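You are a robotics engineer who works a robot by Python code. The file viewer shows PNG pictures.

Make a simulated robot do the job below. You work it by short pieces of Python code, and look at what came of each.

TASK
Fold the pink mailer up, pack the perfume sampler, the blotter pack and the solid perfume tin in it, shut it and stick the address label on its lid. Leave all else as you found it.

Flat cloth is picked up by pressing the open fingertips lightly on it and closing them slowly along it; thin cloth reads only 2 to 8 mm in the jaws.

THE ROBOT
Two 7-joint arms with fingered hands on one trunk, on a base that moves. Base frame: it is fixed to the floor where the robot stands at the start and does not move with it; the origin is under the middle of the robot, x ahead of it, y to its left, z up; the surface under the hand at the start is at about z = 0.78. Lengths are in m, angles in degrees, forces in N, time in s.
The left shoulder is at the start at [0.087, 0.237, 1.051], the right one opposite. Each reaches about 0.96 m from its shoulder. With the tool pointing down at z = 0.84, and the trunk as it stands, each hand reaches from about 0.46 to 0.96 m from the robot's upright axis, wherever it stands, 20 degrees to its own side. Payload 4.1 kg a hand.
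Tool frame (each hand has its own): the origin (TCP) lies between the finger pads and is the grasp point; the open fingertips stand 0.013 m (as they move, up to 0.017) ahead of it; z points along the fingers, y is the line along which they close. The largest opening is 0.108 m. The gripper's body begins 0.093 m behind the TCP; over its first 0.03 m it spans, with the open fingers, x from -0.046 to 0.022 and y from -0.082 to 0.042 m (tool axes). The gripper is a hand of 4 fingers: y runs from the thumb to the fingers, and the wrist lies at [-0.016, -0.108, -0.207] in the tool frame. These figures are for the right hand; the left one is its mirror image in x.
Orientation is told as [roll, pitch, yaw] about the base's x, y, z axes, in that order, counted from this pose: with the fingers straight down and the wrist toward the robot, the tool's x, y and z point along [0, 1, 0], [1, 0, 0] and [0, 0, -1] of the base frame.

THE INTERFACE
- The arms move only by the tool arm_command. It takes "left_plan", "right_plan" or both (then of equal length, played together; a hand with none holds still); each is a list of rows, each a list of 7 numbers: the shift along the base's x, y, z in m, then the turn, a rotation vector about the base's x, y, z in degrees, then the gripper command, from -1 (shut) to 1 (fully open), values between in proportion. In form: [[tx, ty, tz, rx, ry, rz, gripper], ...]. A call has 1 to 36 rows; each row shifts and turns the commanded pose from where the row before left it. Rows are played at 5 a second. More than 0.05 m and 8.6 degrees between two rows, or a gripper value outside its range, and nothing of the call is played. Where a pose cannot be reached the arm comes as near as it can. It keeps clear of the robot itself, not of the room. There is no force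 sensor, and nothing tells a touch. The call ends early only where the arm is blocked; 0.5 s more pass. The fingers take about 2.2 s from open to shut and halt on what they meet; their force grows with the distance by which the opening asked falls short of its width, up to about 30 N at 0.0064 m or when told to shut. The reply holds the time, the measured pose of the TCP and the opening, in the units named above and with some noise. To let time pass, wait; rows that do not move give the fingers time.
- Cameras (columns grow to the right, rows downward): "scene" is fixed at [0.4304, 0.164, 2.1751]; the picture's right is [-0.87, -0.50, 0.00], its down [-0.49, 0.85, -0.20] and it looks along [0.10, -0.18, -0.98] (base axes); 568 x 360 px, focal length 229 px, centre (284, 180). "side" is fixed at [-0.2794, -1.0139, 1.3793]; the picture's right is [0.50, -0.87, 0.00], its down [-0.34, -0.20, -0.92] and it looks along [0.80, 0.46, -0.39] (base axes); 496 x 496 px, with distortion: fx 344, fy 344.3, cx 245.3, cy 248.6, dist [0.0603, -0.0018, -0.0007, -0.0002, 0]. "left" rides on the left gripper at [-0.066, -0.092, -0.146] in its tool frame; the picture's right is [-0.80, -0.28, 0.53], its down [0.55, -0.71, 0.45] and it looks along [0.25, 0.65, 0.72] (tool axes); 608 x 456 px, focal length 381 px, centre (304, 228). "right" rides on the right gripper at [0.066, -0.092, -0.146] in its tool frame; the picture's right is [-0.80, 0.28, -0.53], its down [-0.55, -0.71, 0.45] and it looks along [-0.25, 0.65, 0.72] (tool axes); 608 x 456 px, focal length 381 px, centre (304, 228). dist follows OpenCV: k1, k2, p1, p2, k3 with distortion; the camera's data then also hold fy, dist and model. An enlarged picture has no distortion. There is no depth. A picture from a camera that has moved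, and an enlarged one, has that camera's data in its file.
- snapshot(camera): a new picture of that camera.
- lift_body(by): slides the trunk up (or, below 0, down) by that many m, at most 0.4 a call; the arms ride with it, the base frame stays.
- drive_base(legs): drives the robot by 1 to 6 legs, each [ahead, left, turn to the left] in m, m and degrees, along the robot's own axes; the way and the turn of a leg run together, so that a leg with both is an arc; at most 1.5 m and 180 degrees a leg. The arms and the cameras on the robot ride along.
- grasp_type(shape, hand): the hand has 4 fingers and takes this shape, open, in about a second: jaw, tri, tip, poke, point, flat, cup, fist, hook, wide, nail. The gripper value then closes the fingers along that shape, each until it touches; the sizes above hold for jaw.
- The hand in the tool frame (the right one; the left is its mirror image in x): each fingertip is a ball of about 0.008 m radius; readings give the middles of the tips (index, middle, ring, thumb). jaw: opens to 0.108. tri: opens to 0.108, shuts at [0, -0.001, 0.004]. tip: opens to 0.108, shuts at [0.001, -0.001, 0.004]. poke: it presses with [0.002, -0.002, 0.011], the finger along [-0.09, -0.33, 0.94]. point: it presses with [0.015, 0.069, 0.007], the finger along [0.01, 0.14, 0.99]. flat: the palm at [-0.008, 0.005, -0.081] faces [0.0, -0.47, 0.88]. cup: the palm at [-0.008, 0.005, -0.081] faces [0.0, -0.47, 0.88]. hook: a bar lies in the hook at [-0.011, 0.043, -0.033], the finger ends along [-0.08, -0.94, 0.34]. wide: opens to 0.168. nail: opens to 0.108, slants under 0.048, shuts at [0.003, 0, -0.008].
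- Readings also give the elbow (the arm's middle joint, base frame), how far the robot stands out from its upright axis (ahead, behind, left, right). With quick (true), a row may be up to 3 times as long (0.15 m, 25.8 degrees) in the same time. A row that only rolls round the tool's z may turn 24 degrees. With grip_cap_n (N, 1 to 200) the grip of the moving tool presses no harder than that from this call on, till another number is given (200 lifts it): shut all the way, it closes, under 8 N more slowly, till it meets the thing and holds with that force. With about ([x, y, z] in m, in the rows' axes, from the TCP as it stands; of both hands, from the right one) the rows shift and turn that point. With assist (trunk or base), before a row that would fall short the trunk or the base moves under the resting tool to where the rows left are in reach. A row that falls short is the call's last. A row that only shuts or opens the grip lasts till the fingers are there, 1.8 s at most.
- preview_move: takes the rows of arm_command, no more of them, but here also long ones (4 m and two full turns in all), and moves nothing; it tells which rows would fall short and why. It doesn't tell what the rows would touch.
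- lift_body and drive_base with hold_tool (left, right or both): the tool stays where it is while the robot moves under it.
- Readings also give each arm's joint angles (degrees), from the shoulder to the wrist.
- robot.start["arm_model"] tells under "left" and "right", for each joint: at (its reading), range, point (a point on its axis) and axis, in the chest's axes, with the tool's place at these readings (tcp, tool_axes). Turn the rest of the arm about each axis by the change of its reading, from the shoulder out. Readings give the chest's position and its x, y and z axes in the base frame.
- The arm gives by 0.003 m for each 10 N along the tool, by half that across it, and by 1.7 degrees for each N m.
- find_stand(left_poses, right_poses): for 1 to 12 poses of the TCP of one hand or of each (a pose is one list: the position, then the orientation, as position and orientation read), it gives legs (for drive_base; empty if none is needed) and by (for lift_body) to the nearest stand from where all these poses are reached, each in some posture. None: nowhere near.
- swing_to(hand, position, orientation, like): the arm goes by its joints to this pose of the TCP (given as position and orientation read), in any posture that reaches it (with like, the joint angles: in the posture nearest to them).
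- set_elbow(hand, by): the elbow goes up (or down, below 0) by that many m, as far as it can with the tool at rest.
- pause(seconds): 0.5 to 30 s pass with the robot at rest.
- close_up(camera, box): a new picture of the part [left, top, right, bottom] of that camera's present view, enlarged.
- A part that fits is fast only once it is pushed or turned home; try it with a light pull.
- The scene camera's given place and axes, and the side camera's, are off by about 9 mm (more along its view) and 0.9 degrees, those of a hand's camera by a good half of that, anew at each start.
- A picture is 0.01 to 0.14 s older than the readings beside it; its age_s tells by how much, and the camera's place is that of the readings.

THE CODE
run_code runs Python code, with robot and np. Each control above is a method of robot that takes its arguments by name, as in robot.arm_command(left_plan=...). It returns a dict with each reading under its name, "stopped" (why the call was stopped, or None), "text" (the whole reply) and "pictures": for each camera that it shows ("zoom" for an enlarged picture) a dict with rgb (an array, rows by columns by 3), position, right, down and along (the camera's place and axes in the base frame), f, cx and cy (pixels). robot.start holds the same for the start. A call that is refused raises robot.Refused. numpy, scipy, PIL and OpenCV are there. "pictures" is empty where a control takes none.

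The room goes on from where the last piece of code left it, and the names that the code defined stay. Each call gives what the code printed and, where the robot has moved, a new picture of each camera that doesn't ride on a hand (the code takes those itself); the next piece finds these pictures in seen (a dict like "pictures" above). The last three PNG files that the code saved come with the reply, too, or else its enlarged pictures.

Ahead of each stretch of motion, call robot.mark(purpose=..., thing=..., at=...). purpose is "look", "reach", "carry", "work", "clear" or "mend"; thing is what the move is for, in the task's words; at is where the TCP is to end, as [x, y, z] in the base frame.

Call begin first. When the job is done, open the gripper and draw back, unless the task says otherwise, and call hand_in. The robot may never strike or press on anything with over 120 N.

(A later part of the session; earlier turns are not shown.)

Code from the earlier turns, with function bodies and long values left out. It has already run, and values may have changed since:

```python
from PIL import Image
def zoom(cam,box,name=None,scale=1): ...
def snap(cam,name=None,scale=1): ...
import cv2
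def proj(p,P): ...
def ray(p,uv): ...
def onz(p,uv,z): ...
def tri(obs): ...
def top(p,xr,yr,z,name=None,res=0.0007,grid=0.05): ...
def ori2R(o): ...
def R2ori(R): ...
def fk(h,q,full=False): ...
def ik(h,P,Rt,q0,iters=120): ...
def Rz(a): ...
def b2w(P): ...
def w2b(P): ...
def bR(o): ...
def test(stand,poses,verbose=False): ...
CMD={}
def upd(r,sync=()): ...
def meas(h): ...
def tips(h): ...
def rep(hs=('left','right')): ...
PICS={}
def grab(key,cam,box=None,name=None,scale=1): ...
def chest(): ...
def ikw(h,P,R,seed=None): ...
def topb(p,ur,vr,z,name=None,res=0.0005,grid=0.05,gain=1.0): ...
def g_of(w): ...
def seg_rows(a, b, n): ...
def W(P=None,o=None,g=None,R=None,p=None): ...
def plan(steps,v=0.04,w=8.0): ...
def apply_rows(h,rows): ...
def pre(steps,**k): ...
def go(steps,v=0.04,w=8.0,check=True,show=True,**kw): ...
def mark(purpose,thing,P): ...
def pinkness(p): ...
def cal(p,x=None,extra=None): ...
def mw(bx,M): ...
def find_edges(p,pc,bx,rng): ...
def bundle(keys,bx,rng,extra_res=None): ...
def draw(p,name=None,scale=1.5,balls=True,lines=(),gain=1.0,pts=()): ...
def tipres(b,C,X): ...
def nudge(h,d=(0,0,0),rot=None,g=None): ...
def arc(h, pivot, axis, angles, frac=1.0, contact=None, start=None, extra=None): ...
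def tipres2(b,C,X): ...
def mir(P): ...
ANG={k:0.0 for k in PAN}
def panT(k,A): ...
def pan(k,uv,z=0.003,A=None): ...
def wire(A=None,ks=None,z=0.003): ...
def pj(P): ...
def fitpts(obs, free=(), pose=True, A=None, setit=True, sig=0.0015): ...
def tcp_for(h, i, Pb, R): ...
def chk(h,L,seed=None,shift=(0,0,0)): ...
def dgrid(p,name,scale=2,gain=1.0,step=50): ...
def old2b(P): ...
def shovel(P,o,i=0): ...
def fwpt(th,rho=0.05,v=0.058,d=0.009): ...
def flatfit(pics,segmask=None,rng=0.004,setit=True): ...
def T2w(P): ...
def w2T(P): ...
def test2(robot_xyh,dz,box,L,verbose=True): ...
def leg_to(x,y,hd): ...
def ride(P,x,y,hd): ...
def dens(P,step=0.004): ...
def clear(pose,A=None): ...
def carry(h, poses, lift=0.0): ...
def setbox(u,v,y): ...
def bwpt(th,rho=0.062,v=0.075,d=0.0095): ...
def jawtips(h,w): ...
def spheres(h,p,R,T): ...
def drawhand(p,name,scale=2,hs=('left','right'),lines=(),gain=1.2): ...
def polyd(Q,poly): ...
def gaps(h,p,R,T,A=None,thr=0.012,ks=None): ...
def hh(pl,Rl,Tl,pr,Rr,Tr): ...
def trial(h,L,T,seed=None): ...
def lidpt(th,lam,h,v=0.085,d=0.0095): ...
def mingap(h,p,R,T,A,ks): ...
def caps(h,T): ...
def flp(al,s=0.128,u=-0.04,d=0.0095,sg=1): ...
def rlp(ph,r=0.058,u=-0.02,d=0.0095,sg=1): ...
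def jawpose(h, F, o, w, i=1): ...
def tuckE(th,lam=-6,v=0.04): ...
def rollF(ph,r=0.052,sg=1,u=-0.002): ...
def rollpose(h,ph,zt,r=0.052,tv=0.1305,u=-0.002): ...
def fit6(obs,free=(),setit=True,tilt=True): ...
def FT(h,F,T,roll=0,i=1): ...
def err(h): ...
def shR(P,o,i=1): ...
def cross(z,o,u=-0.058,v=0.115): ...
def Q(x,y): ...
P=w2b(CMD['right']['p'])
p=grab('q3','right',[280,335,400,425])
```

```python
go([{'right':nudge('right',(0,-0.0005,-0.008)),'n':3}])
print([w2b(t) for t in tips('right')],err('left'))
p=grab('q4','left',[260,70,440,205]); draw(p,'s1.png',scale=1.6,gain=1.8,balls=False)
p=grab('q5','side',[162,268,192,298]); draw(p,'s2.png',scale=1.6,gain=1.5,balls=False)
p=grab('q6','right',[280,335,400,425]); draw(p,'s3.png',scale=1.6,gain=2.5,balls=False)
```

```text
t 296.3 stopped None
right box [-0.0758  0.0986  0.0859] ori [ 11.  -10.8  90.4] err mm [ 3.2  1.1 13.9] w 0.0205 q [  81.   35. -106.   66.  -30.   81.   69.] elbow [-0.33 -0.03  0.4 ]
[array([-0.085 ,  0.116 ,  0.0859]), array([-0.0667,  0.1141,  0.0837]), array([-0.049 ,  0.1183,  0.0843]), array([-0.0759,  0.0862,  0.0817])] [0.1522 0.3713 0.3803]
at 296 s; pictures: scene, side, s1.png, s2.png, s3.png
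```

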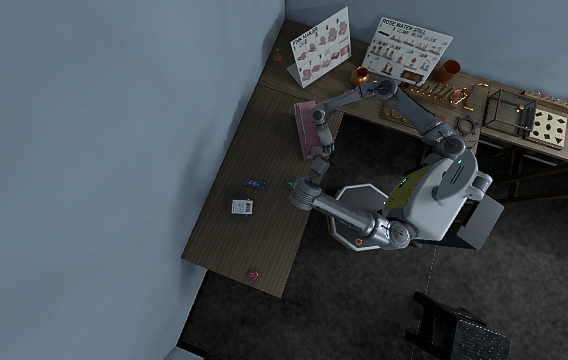

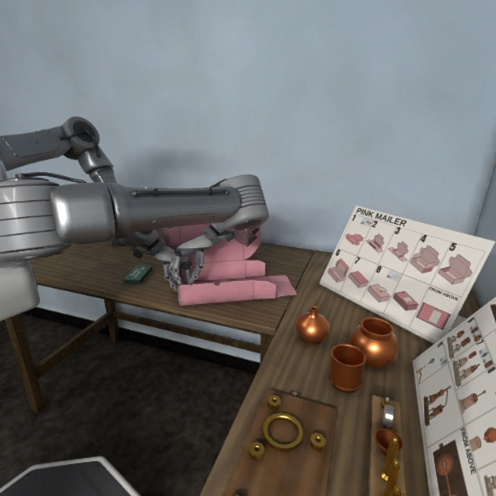

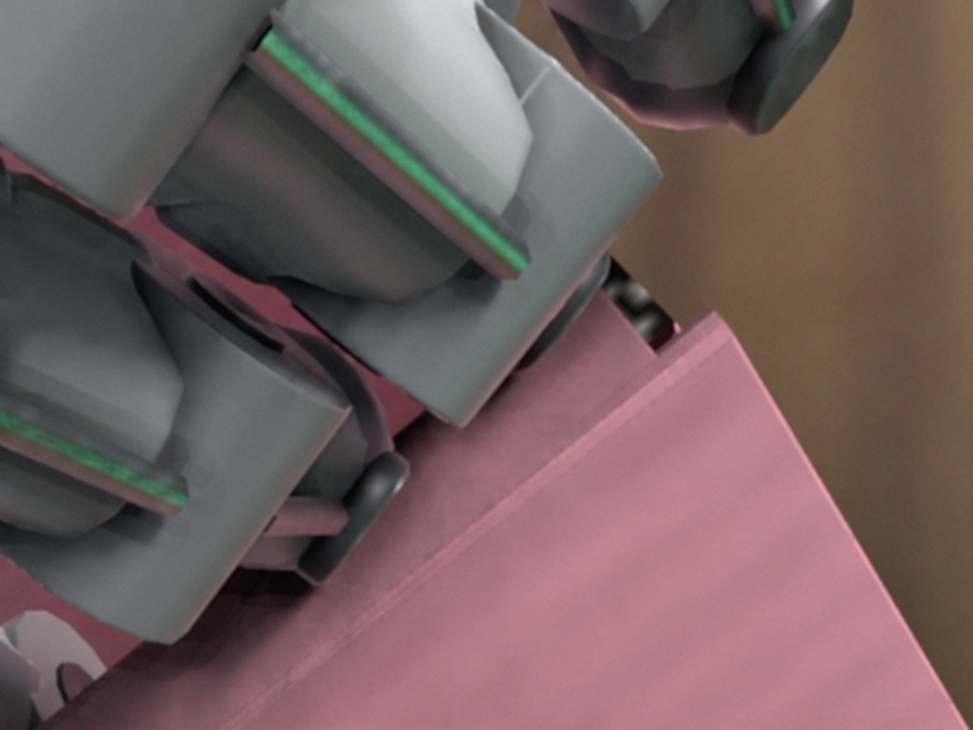

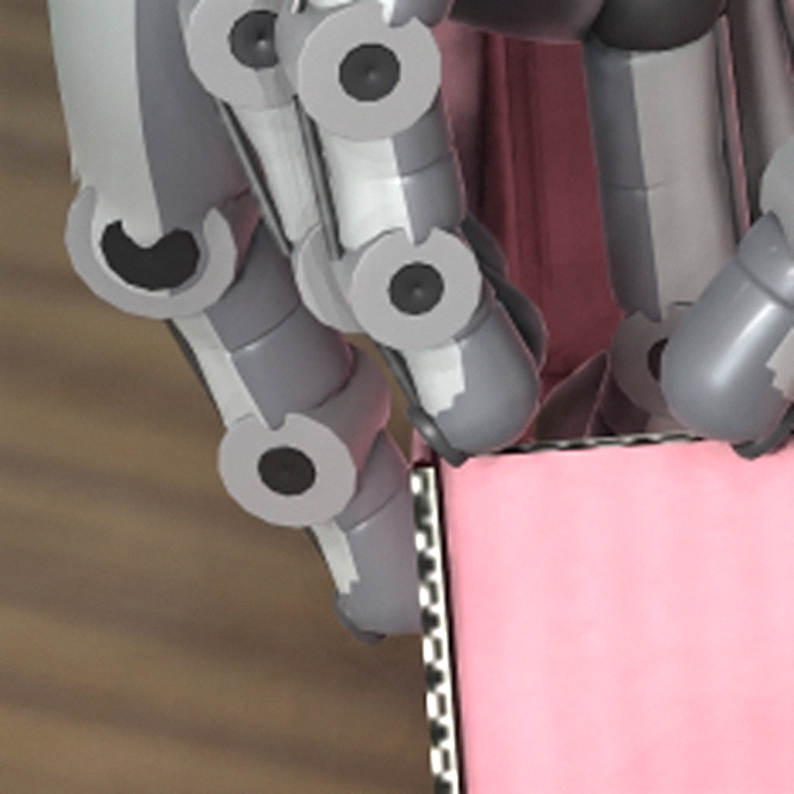

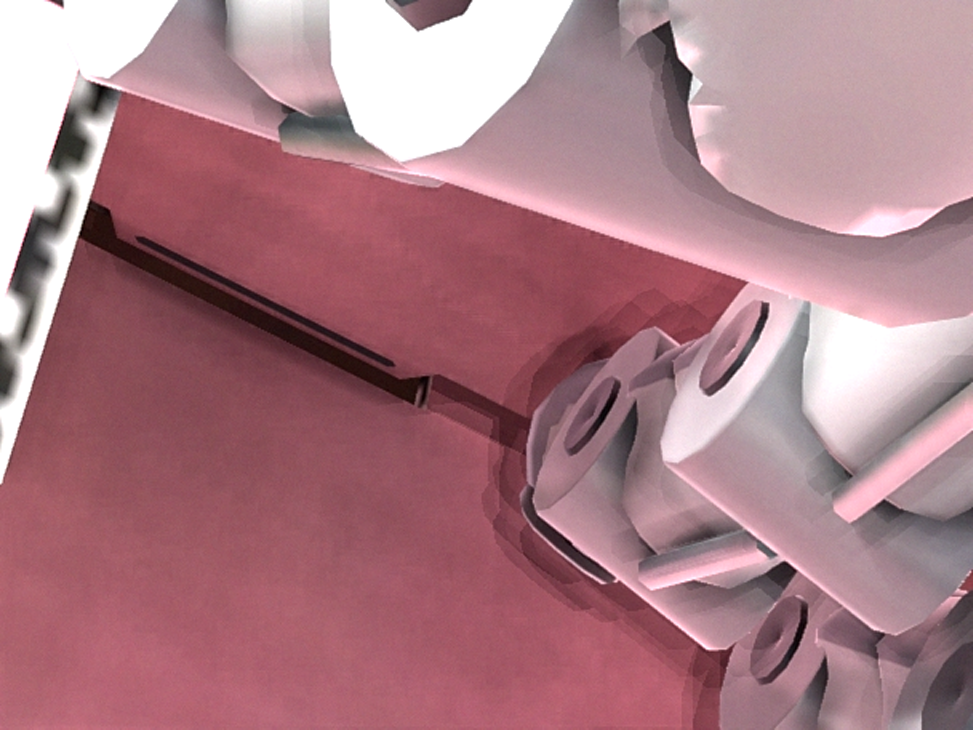

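```python
def crop(k,box,s,gain):
    im=np.asarray(PICS[k]['rgb']).astype(float)[box[1]:box[3],box[0]:box[2]]
    return np.clip(cv2.resize(im,None,fx=s,fy=s,interpolation=cv2.INTER_CUBIC)*gain,0,255).astype(np.uint8)
Image.fromarray(np.vstack([np.hstack([crop('j3',(80,105,150,160),8,3.2),crop('j3',(265,190,335,245),8,3.2)]),np.hstack([crop('b4',(105,130,175,185),8,3.5),crop('b4',(295,210,365,265),8,3.5)])])).save('s1.png')
```

```text
at 296 s; pictures: s1.png
```

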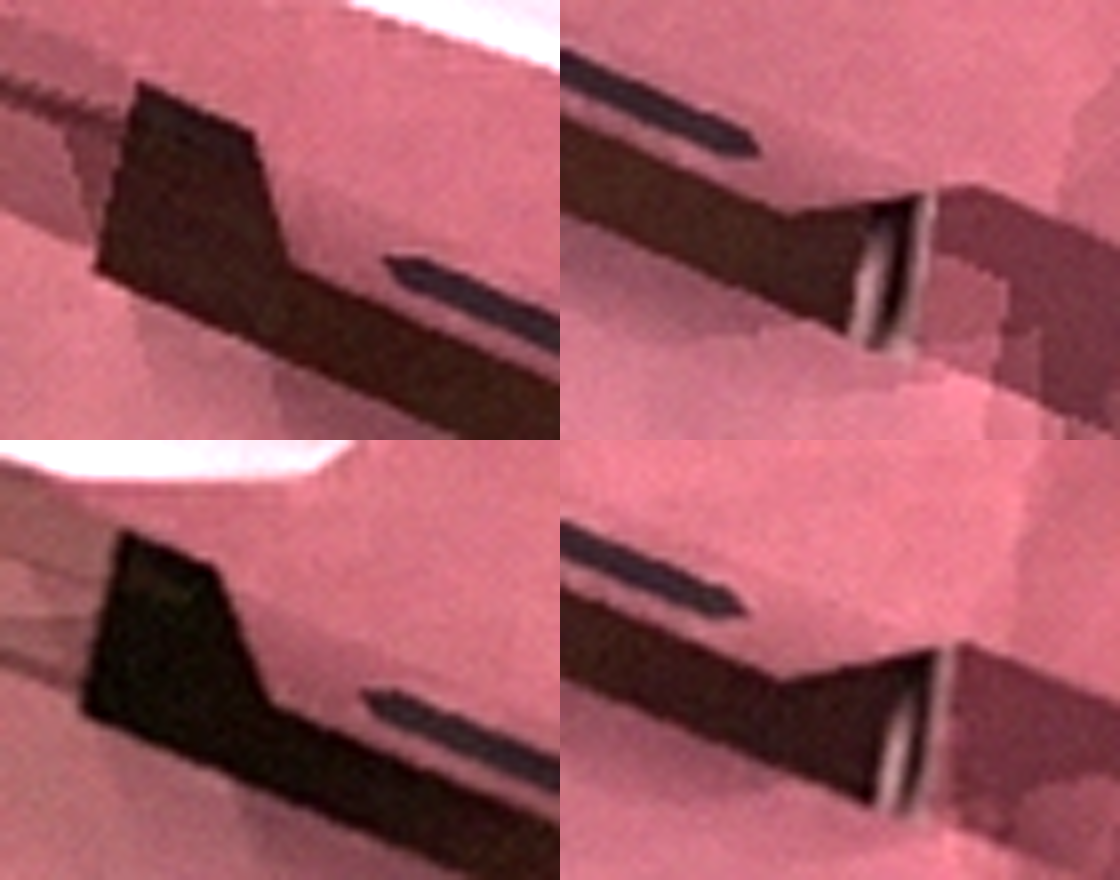

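```python
def solve(k,L0,R0,sl,sr,tl,tr,rl,rr,cl,cr):
    pc=cal(PICS[k]); C=pc['position']
    f=lambda o,q,off:onz(pc,(o[0]+(q[0]-off[0])/8,o[1]+(q[1]-off[1])/8),0.783)
    oy=0 if k=='j3' else 440
    SL,SR=f(L0,sl,(0,oy)),f(R0,sr,(560,oy)); e=(SR-SL)/np.linalg.norm(SR-SL); n=np.cross([0,0,1],e); M=(SL+SR)/2
    cu,cv,cz=(C-M)@e,(C-M)@n,C[2]-0.783
    print(k,'slot',np.linalg.norm(SR-SL),'cam',cu,cv,cz)
    for nm,a,b in(('tip',tl,tr),('root',rl,rr),('caps',cl,cr)):
        A,B=f(L0,a,(0,oy)),f(R0,b,(560,oy)); m=(A+B)/2-M; au,av=m@e,m@n
        t=au/(au-cu); print('  ',nm,'len %.1f'%(np.linalg.norm(B-A)*1000),'app u %.2f v %.2f'%(au*1e3,av*1e3),'h %.2f'%(t*cz*1e3),'d %.2f'%((av+t*(cv-av))*1e3))
solve('j3',(80,105),(265,190),(93,270),(912,360),(290,265),(788,216),(253,133),(965,183),(378,256),(765,157))
solve('b4',(105,130),(295,210),(80,713),(925,826),(272,705),(785,683),(216,567),(962,641),(358,692),(752,614))
```

```text
j3 slot 0.03211615291345384 cam -0.0773672369674135 -0.13969201541377044 0.22009067099589552
   tip len 26.3 app u 0.34 v 1.54 h 0.97 d 0.92
   root len 30.5 app u 1.30 v 3.49 h 3.63 d 1.13
   caps len 24.3 app u 0.78 v 2.37 h 2.19 d 0.96
b4 slot 0.03209508512401599 cam -0.0685483579881996 -0.17617325823978247 0.2726664049368447
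   tip len 26.3 app u 0.20 v 1.50 h 0.77 d 0.99
   root len 30.6 app u 0.90 v 3.52 h 3.55 d 1.18
   caps len 24.2 app u 0.51 v 2.41 h 2.00 d 1.10
at 296 s; pictures: none, as the robot has not moved
```

```python
Tl=jawtips('left',0.01)
for o,w_,F,i in (([12,3,90],0.045,[-0.069,0.1165,0.083],1),([12,0,90],0.02,[-0.069,0.1165,0.083],1),([-3,-10,90],0.02,[-0.068,0.1165,0.083],0),([-6,-10,90],0.02,[-0.068,0.1165,0.083],0),([0,-8,90],0.03,[-0.069,0.1165,0.083],0)):
    P=jawpose('right',F,o,w_,i); T_=jawtips('right',w_); t=P+T_@ori2R(o).T
    print(o,w_,P,t.round(4).tolist(),hh(*meas('left'),Tl,b2w(P),bR(o),T_),gaps('right',b2w(P),bR(o),T_,A={'front':90},ks=['front','floor']))
    pre([{'right':W(P+[0,0,0.015],o)},{'right':W(P,o)}])
```

```text
[12, 3, 90] 0.045 [-0.0779  0.0864  0.0906] [[-0.0876, 0.1163, 0.087], [-0.069, 0.1165, 0.083], [-0.0506, 0.1165, 0.0832], [-0.0762, 0.0556, 0.0892]] palm-f2 8 {'front': 'f1 3'}
3 rows; every row is in reach
[12, 0, 90] 0.02 [-0.0779  0.0985  0.089 ] [[-0.0876, 0.1163, 0.087], [-0.069, 0.1165, 0.083], [-0.0506, 0.1165, 0.0832], [-0.0781, 0.0799, 0.0861]] palm-f2 8 {'front': 'f1 3'}
3 rows; every row is in reach
[-3, -10, 90] 0.02 [-0.0592  0.0982  0.0843] [[-0.068, 0.1165, 0.083], [-0.049, 0.1165, 0.084], [-0.0313, 0.1157, 0.0889], [-0.0586, 0.0803, 0.0783]] palm-f2 1 {'front': 'f0 4'}
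3 rows; every row is in reach
[-6, -10, 90] 0.02 [-0.0595  0.0981  0.0848] [[-0.068, 0.1165, 0.083], [-0.0491, 0.1163, 0.085], [-0.0316, 0.1153, 0.0908], [-0.0587, 0.0802, 0.0788]] palm-f2 2 {'front': 'f0 4'}
4 rows; every row is in reach
[0, -8, 90] 0.03 [-0.06    0.0934  0.0838] [[-0.069, 0.1165, 0.083], [-0.05, 0.1168, 0.083], [-0.032, 0.1162, 0.087], [-0.0588, 0.0706, 0.0778]] palm-f2 -1 {'front': 'f0 3'}
3 rows; every row is in reach
at 296 s; pictures: scene, side
```

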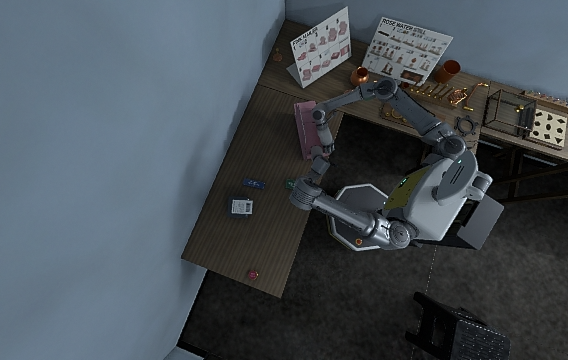

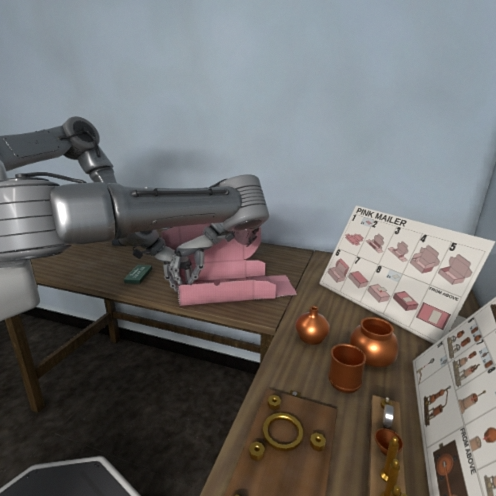

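```python
o=[12,5,90]; w_=0.05; Pc=jawpose('right',[-0.068,0.1158,0.0855],o,w_,1); print(Pc)
mark('work','pink mailer',Pc)
go([{'right':W([-0.079,0.0975,0.098]),'n':2},{'right':W(Pc+[0,0,0.014],o,g=g_of(w_)),'n':4},{'right':W(Pc+[0,0,0.008],o),'n':1}])
print([w2b(t) for t in tips('right')])
p=grab('r1','left',[260,70,440,205]); draw(p,'s1.png',scale=1.6,gain=1.8,balls=False)
p=grab('r2','side',[162,262,202,302]); draw(p,'s2.png',scale=1.8,gain=1.5,balls=True)
p=grab('r3b','right'); draw(p,'s3.png',scale=1.6,gain=2,balls=False)
```

```text
[-0.0769  0.0834  0.0943]
t 298.3 stopped None
right box [-0.0763  0.084   0.1019] ori [12.2  4.9 90. ] err mm [ 0.6  0.5 -0.4] w 0.0502 q [  90.   37. -110.   75.  -39.   72.   79.] elbow [-0.32 -0.02  0.45]
[array([-0.0856,  0.1162,  0.0965]), array([-0.0682,  0.1163,  0.0932]), array([-0.0493,  0.1158,  0.093 ]), array([-0.0745,  0.0508,  0.101 ])]
at 298 s; pictures: scene, side, s1.png, s2.png, s3.png
```

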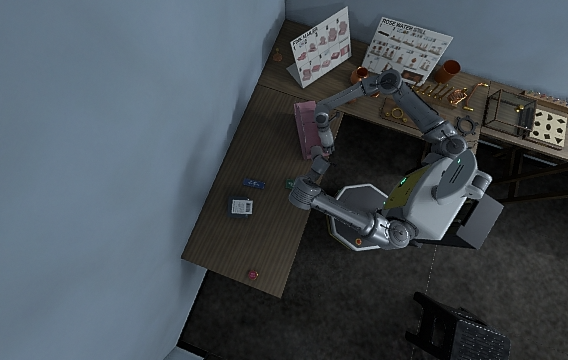

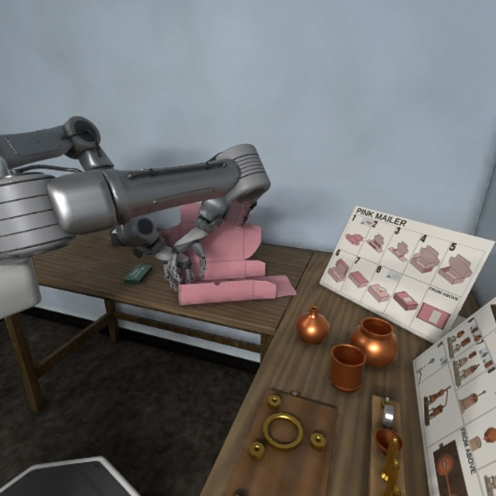

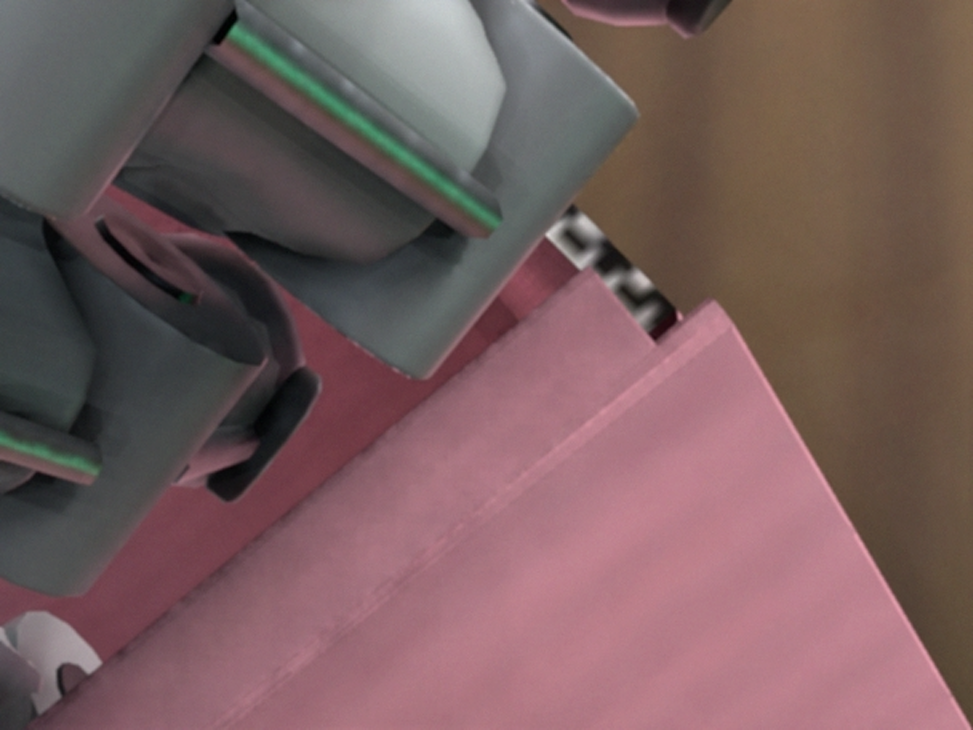

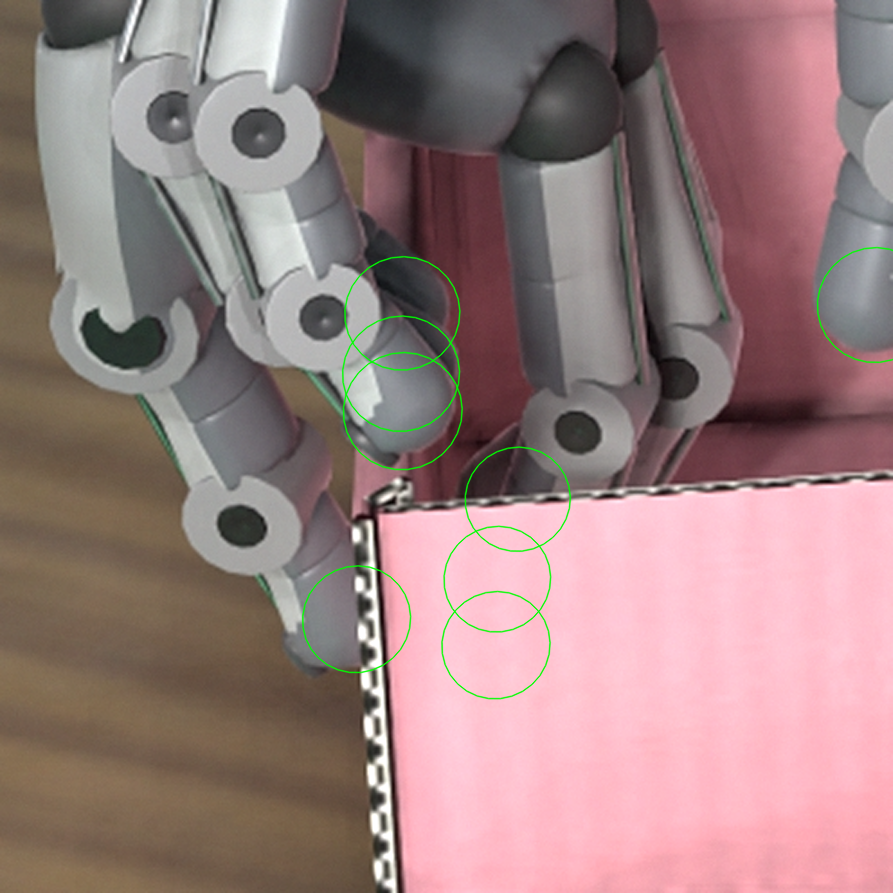

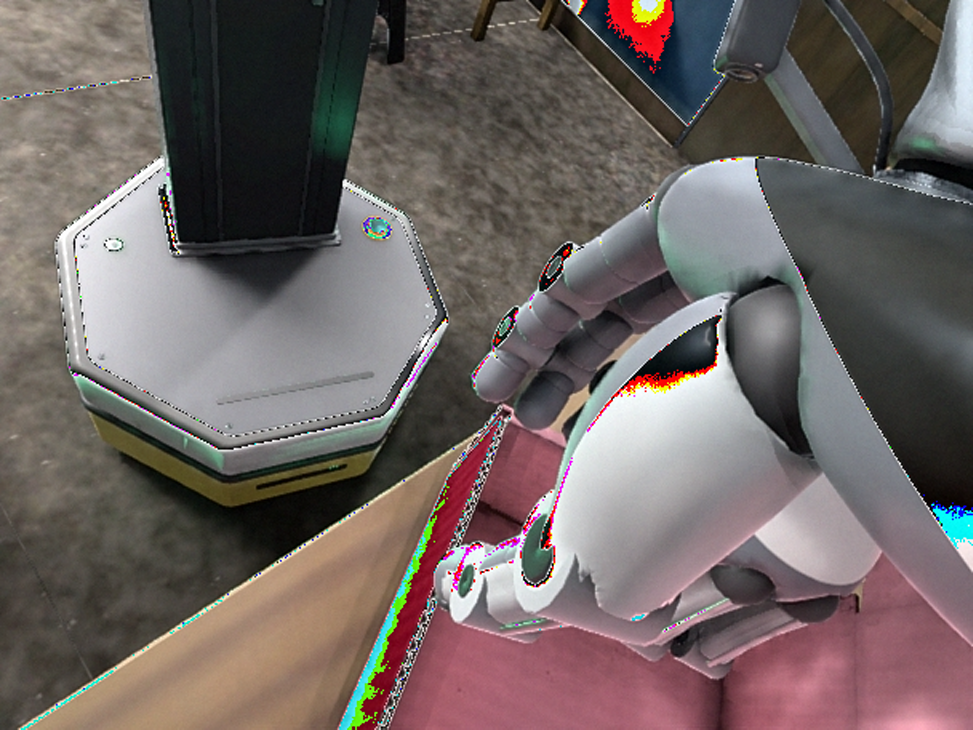

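```python
go([{'right':W(Pc+[0,0,-0.010],o),'n':5}])
print([w2b(t) for t in tips('right')],err('left'))
p=grab('r4','left',[260,70,440,205]); draw(p,'s1.png',scale=1.6,gain=1.8,balls=False)
p=grab('r5','side',[162,268,192,298]); draw(p,'s2.png',scale=1.6,gain=1.5,balls=False)
p=grab('r6','right',[270,260,390,350]); draw(p,'s3.png',scale=1.6,gain=2.5,balls=False)
```

```text
t 299.8 stopped None
right box [-0.0745  0.0844  0.0915] ori [11.5  4.2 90. ] err mm [2.4 0.9 7.2] w 0.0506 q [  88.   36. -110.   74.  -39.   71.   78.] elbow [-0.32 -0.03  0.45]
[array([-0.0837,  0.1167,  0.0864]), array([-0.0661,  0.115 ,  0.0851]), array([-0.0471,  0.1154,  0.0853]), array([-0.0727,  0.0512,  0.0902])] [ 1.4225  0.4502 -0.3197]
at 300 s; pictures: scene, side, s1.png, s2.png, s3.png
```

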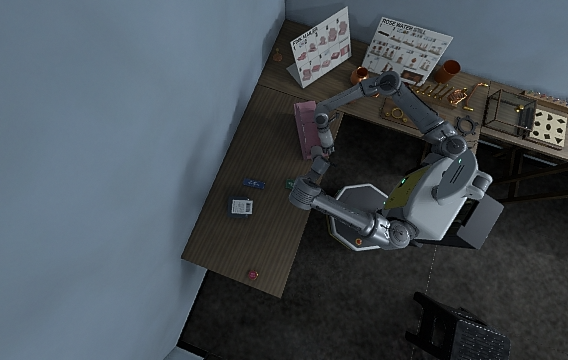

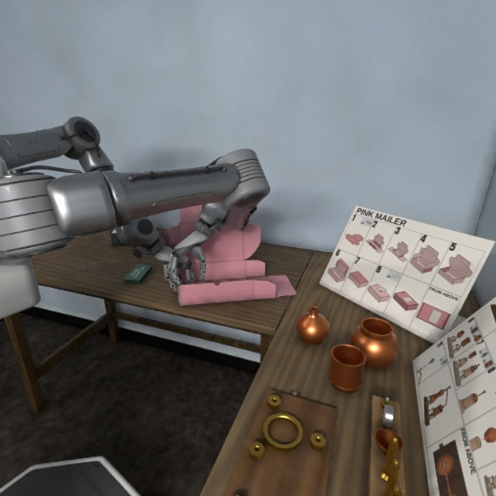

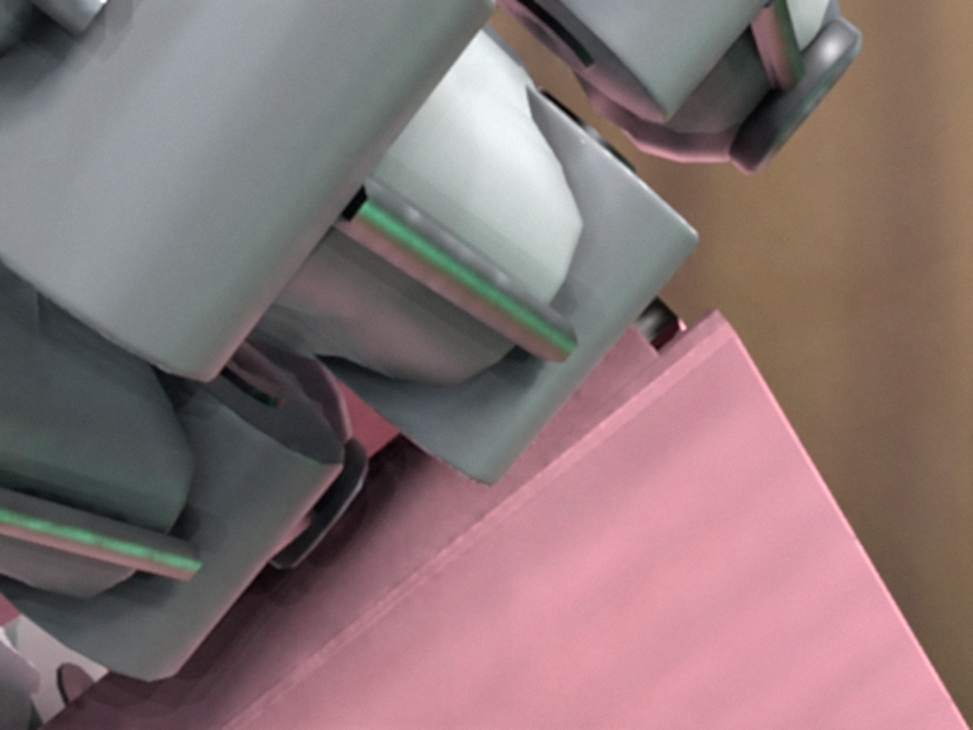

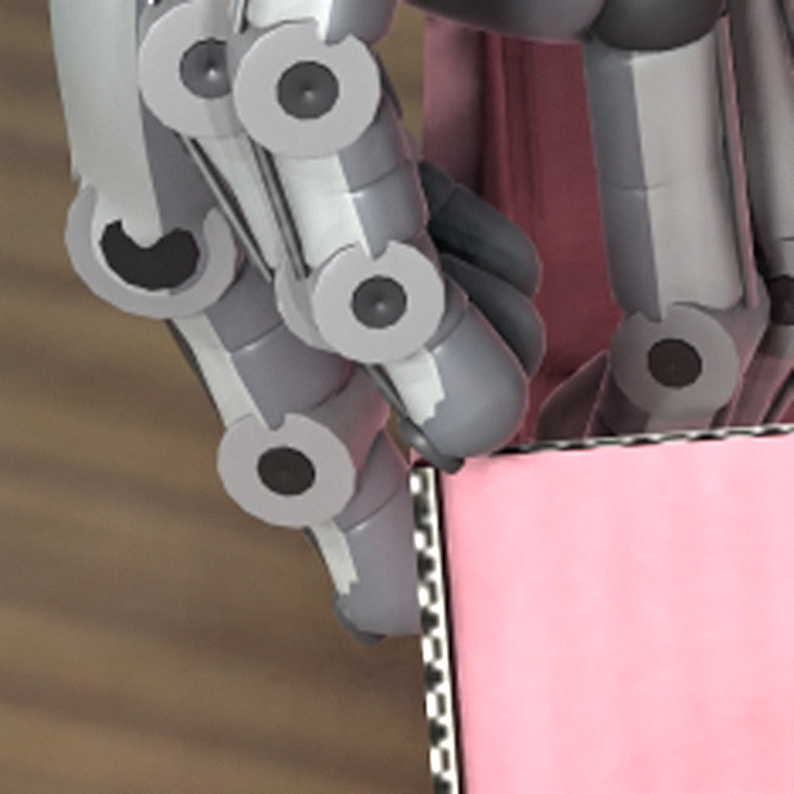

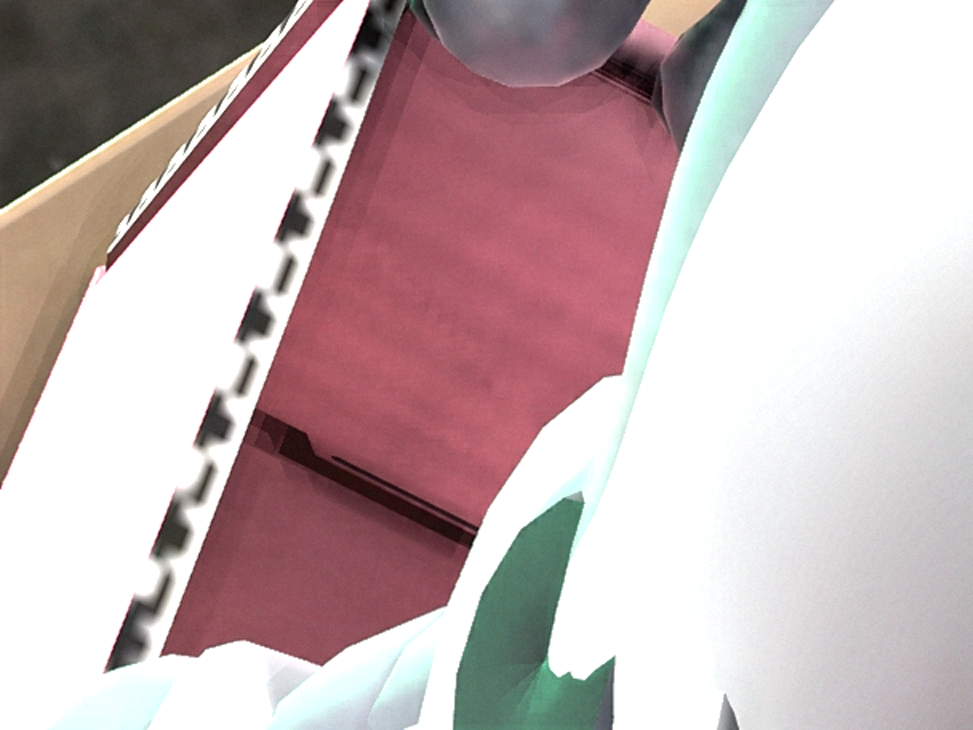

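```python
go([{'right':nudge('right',(0,0.0005,-0.008)),'n':3}])
print([w2b(t) for t in tips('right')],err('left'))
p=grab('r7','left',[260,70,440,205]); draw(p,'s1.png',scale=1.6,gain=1.8,balls=False)
p=grab('r8','side',[162,268,192,298]); draw(p,'s2.png',scale=1.6,gain=1.5,balls=False)
p=grab('r9','right',[270,260,390,350]); draw(p,'s3.png',scale=1.6,gain=2.5,balls=False)
```

```text
t 300.9 stopped None
right box [-0.0753  0.086   0.0886] ori [11.   3.  90.1] err mm [ 1.6  2.1 12.3] w 0.0507 q [  88.   36. -110.   73.  -38.   72.   77.] elbow [-0.32 -0.03  0.44]
[array([-0.0846,  0.1184,  0.0841]), array([-0.0669,  0.1177,  0.0817]), array([-0.0486,  0.1179,  0.0818]), array([-0.0734,  0.0529,  0.0866])] [0.7168 0.4063 0.3803]
at 301 s; pictures: scene, side, s1.png, s2.png, s3.png
```

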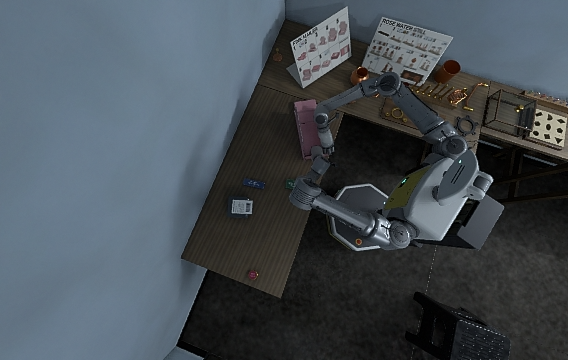

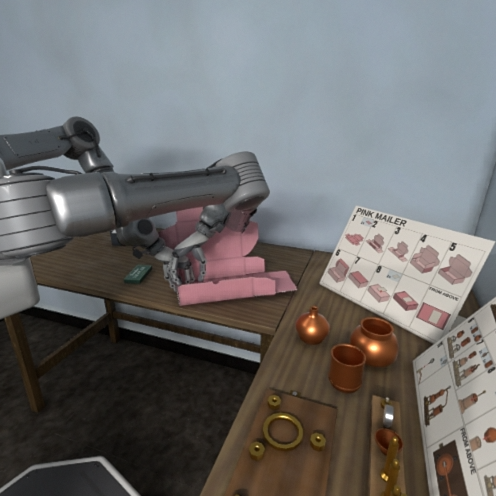

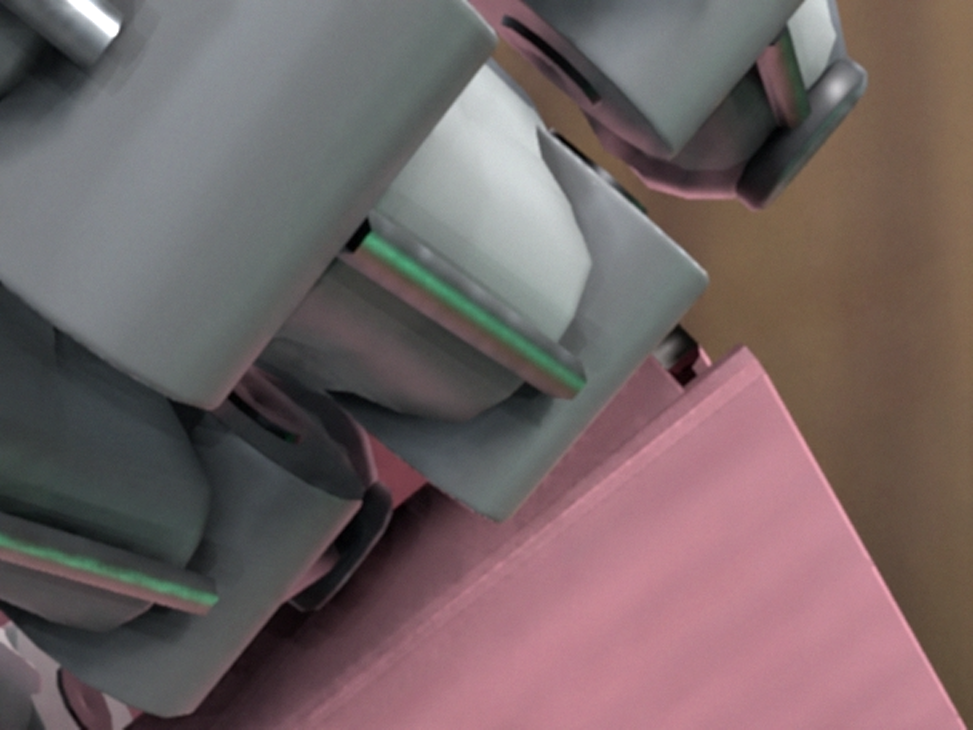

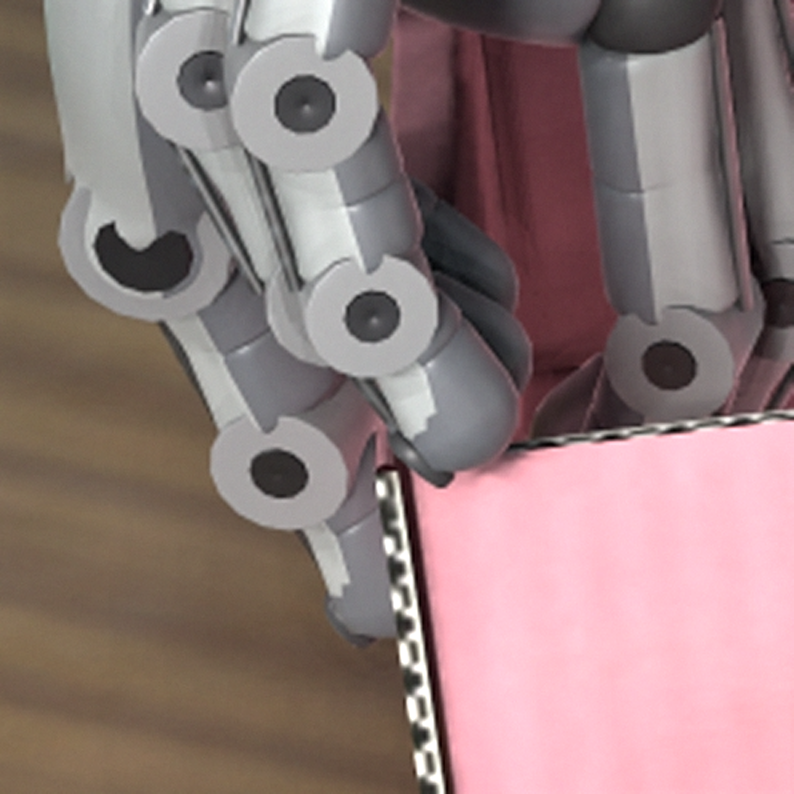

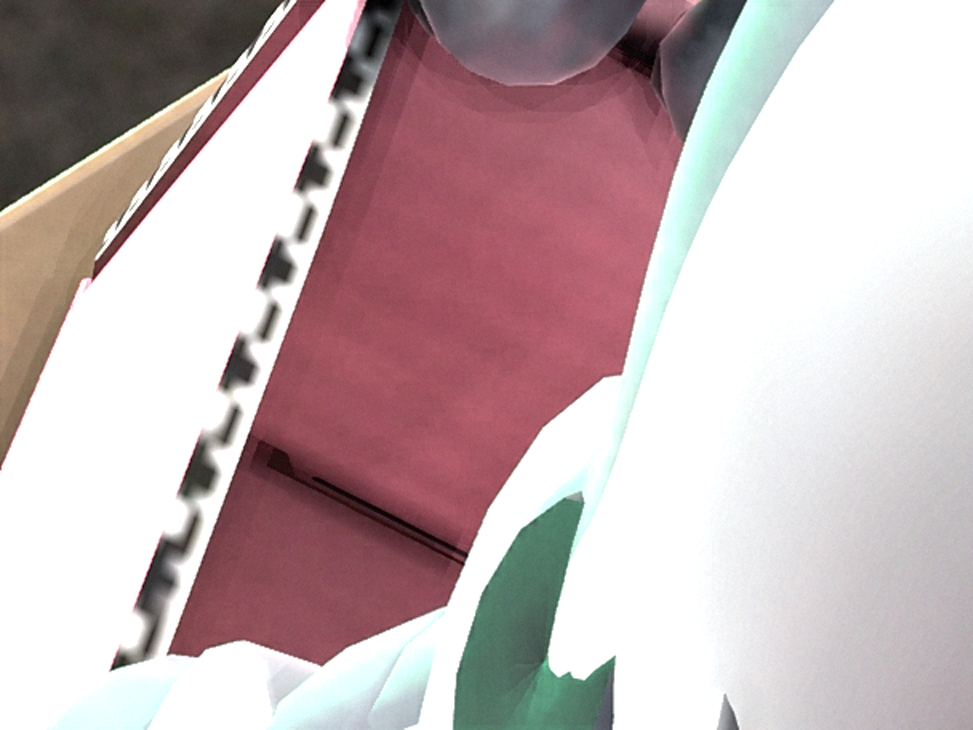

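```python
go([{'right':nudge('right',(0,-0.0035,-0.002)),'n':3}])
print([w2b(t) for t in tips('right')],err('left'))
p=grab('s4','left',[260,70,440,205]); draw(p,'s1.png',scale=1.6,gain=1.8,balls=False)
p=grab('s5','side',[162,268,192,298]); draw(p,'s2.png',scale=1.6,gain=1.5,balls=False)
p=grab('s6','right',[270,260,390,350]); draw(p,'s3.png',scale=1.6,gain=2.5,balls=False)
```

```text
t 302.0 stopped None
right box [-0.0758  0.0812  0.0882] ori [10.9  2.6 90.1] err mm [ 1.1  0.8 13.9] w 0.05 q [  87.   36. -110.   72.  -38.   72.   76.] elbow [-0.32 -0.03  0.44]
[array([-0.085 ,  0.1137,  0.0839]), array([-0.0665,  0.1149,  0.0809]), array([-0.0489,  0.1153,  0.08  ]), array([-0.0738,  0.0483,  0.0855])] [0.7168 0.4063 0.5803]
at 302 s; pictures: scene, side, s1.png, s2.png, s3.png
```

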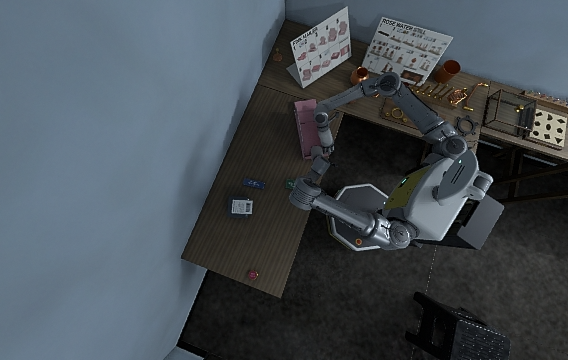

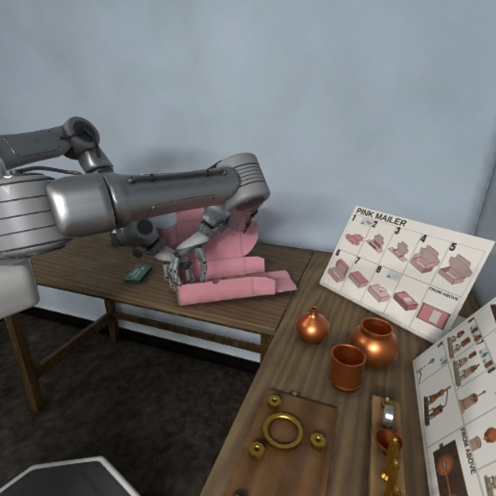

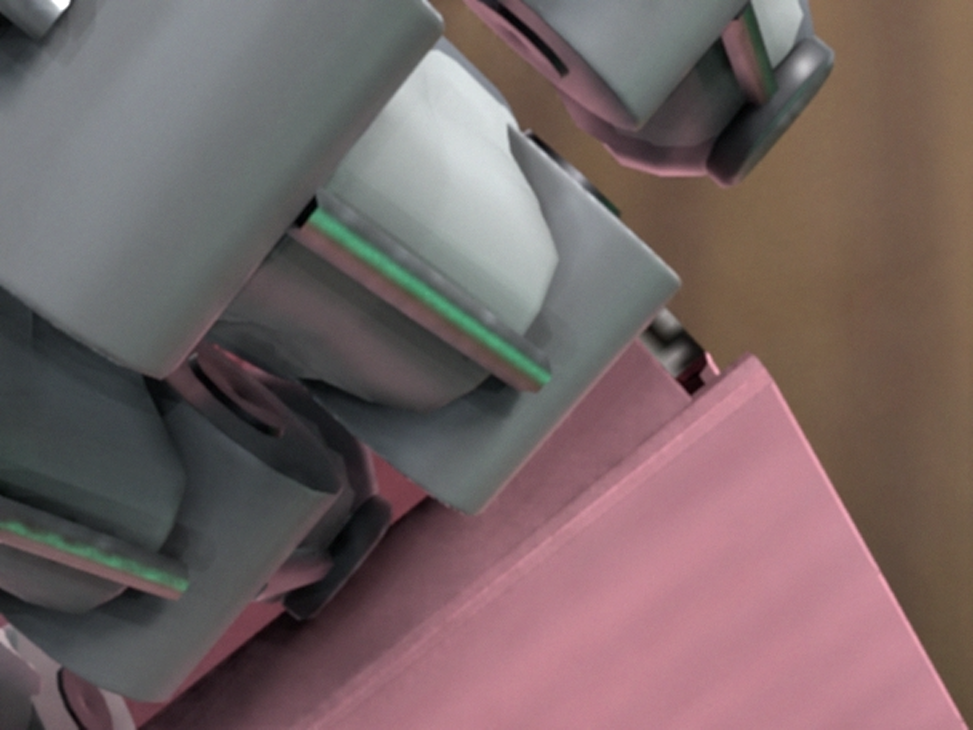

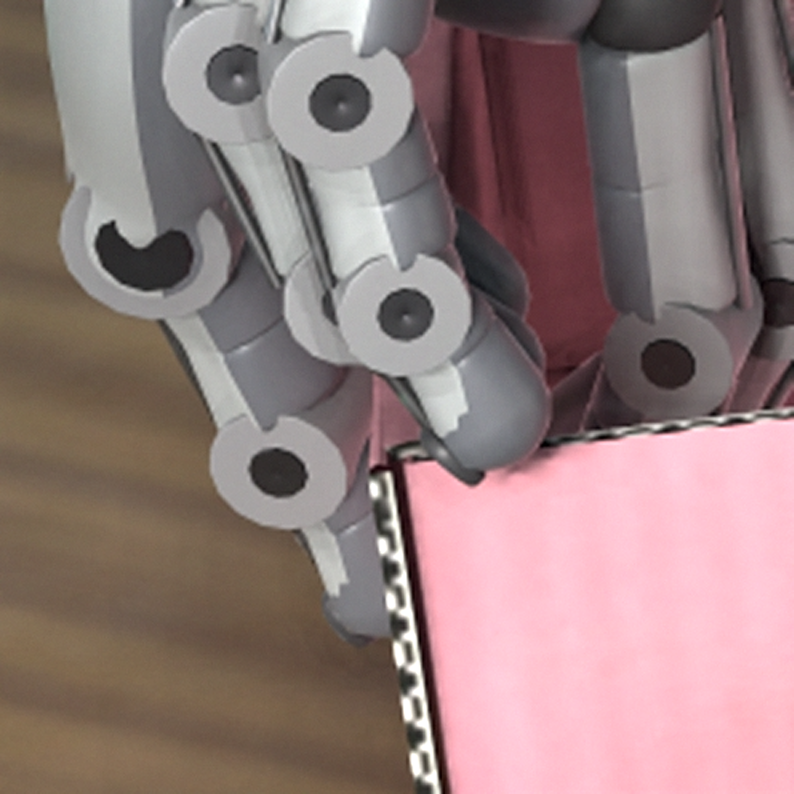

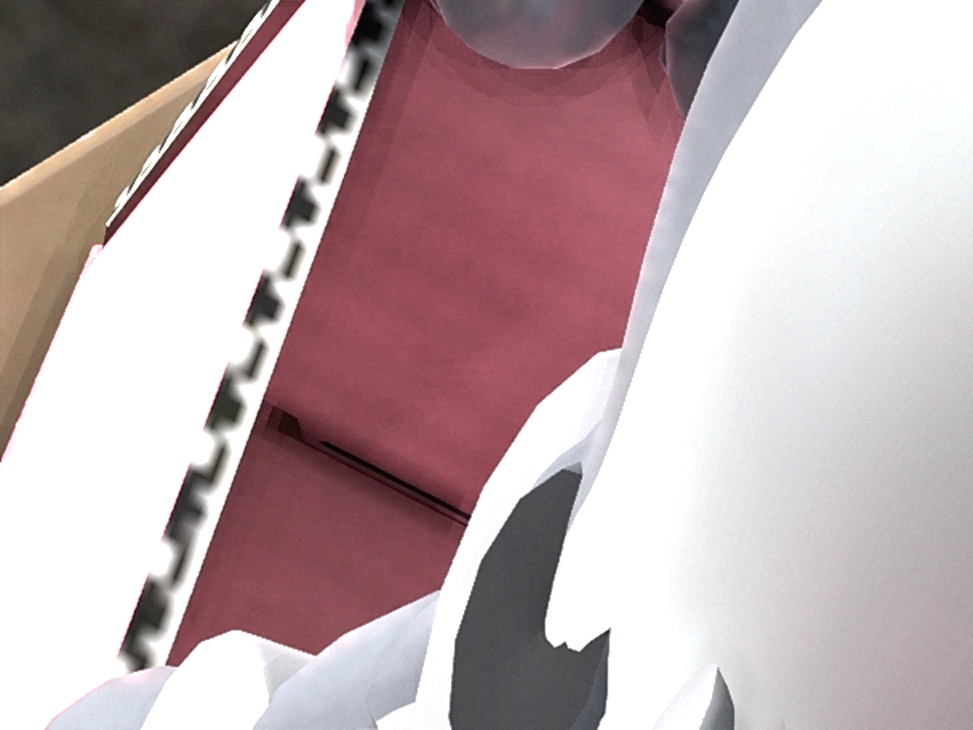

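```python
P=w2b(CMD['right']['p'])
mark('clear','pink mailer',[-0.095,0.06,0.125])
go([{'right':W(P+[0,0,0.028]),'n':3},{'right':W([-0.095,0.06,0.125],[12,-8,90]),'n':2}])
p=grab('t4','left',[260,70,440,205]); draw(p,'s1.png',scale=1.6,gain=1.8,balls=False)
p=grab('t5','side',[162,268,192,298]); draw(p,'s2.png',scale=1.6,gain=1.5,balls=False)
p=grab('t6','right',[290,320,410,410]); draw(p,'s3.png',scale=1.6,gain=2.5,balls=False)
```

```text
t 304.3 stopped None
right box [-0.0953  0.0595  0.1227] ori [11.8 -8.  90. ] err mm [-0.3 -0.5 -2.3] w 0.0514 q [  85.   40. -107.   69.  -31.   83.   69.] elbow [-0.35 -0.04  0.43]
at 304 s; pictures: scene, side, s1.png, s2.png, s3.png
```

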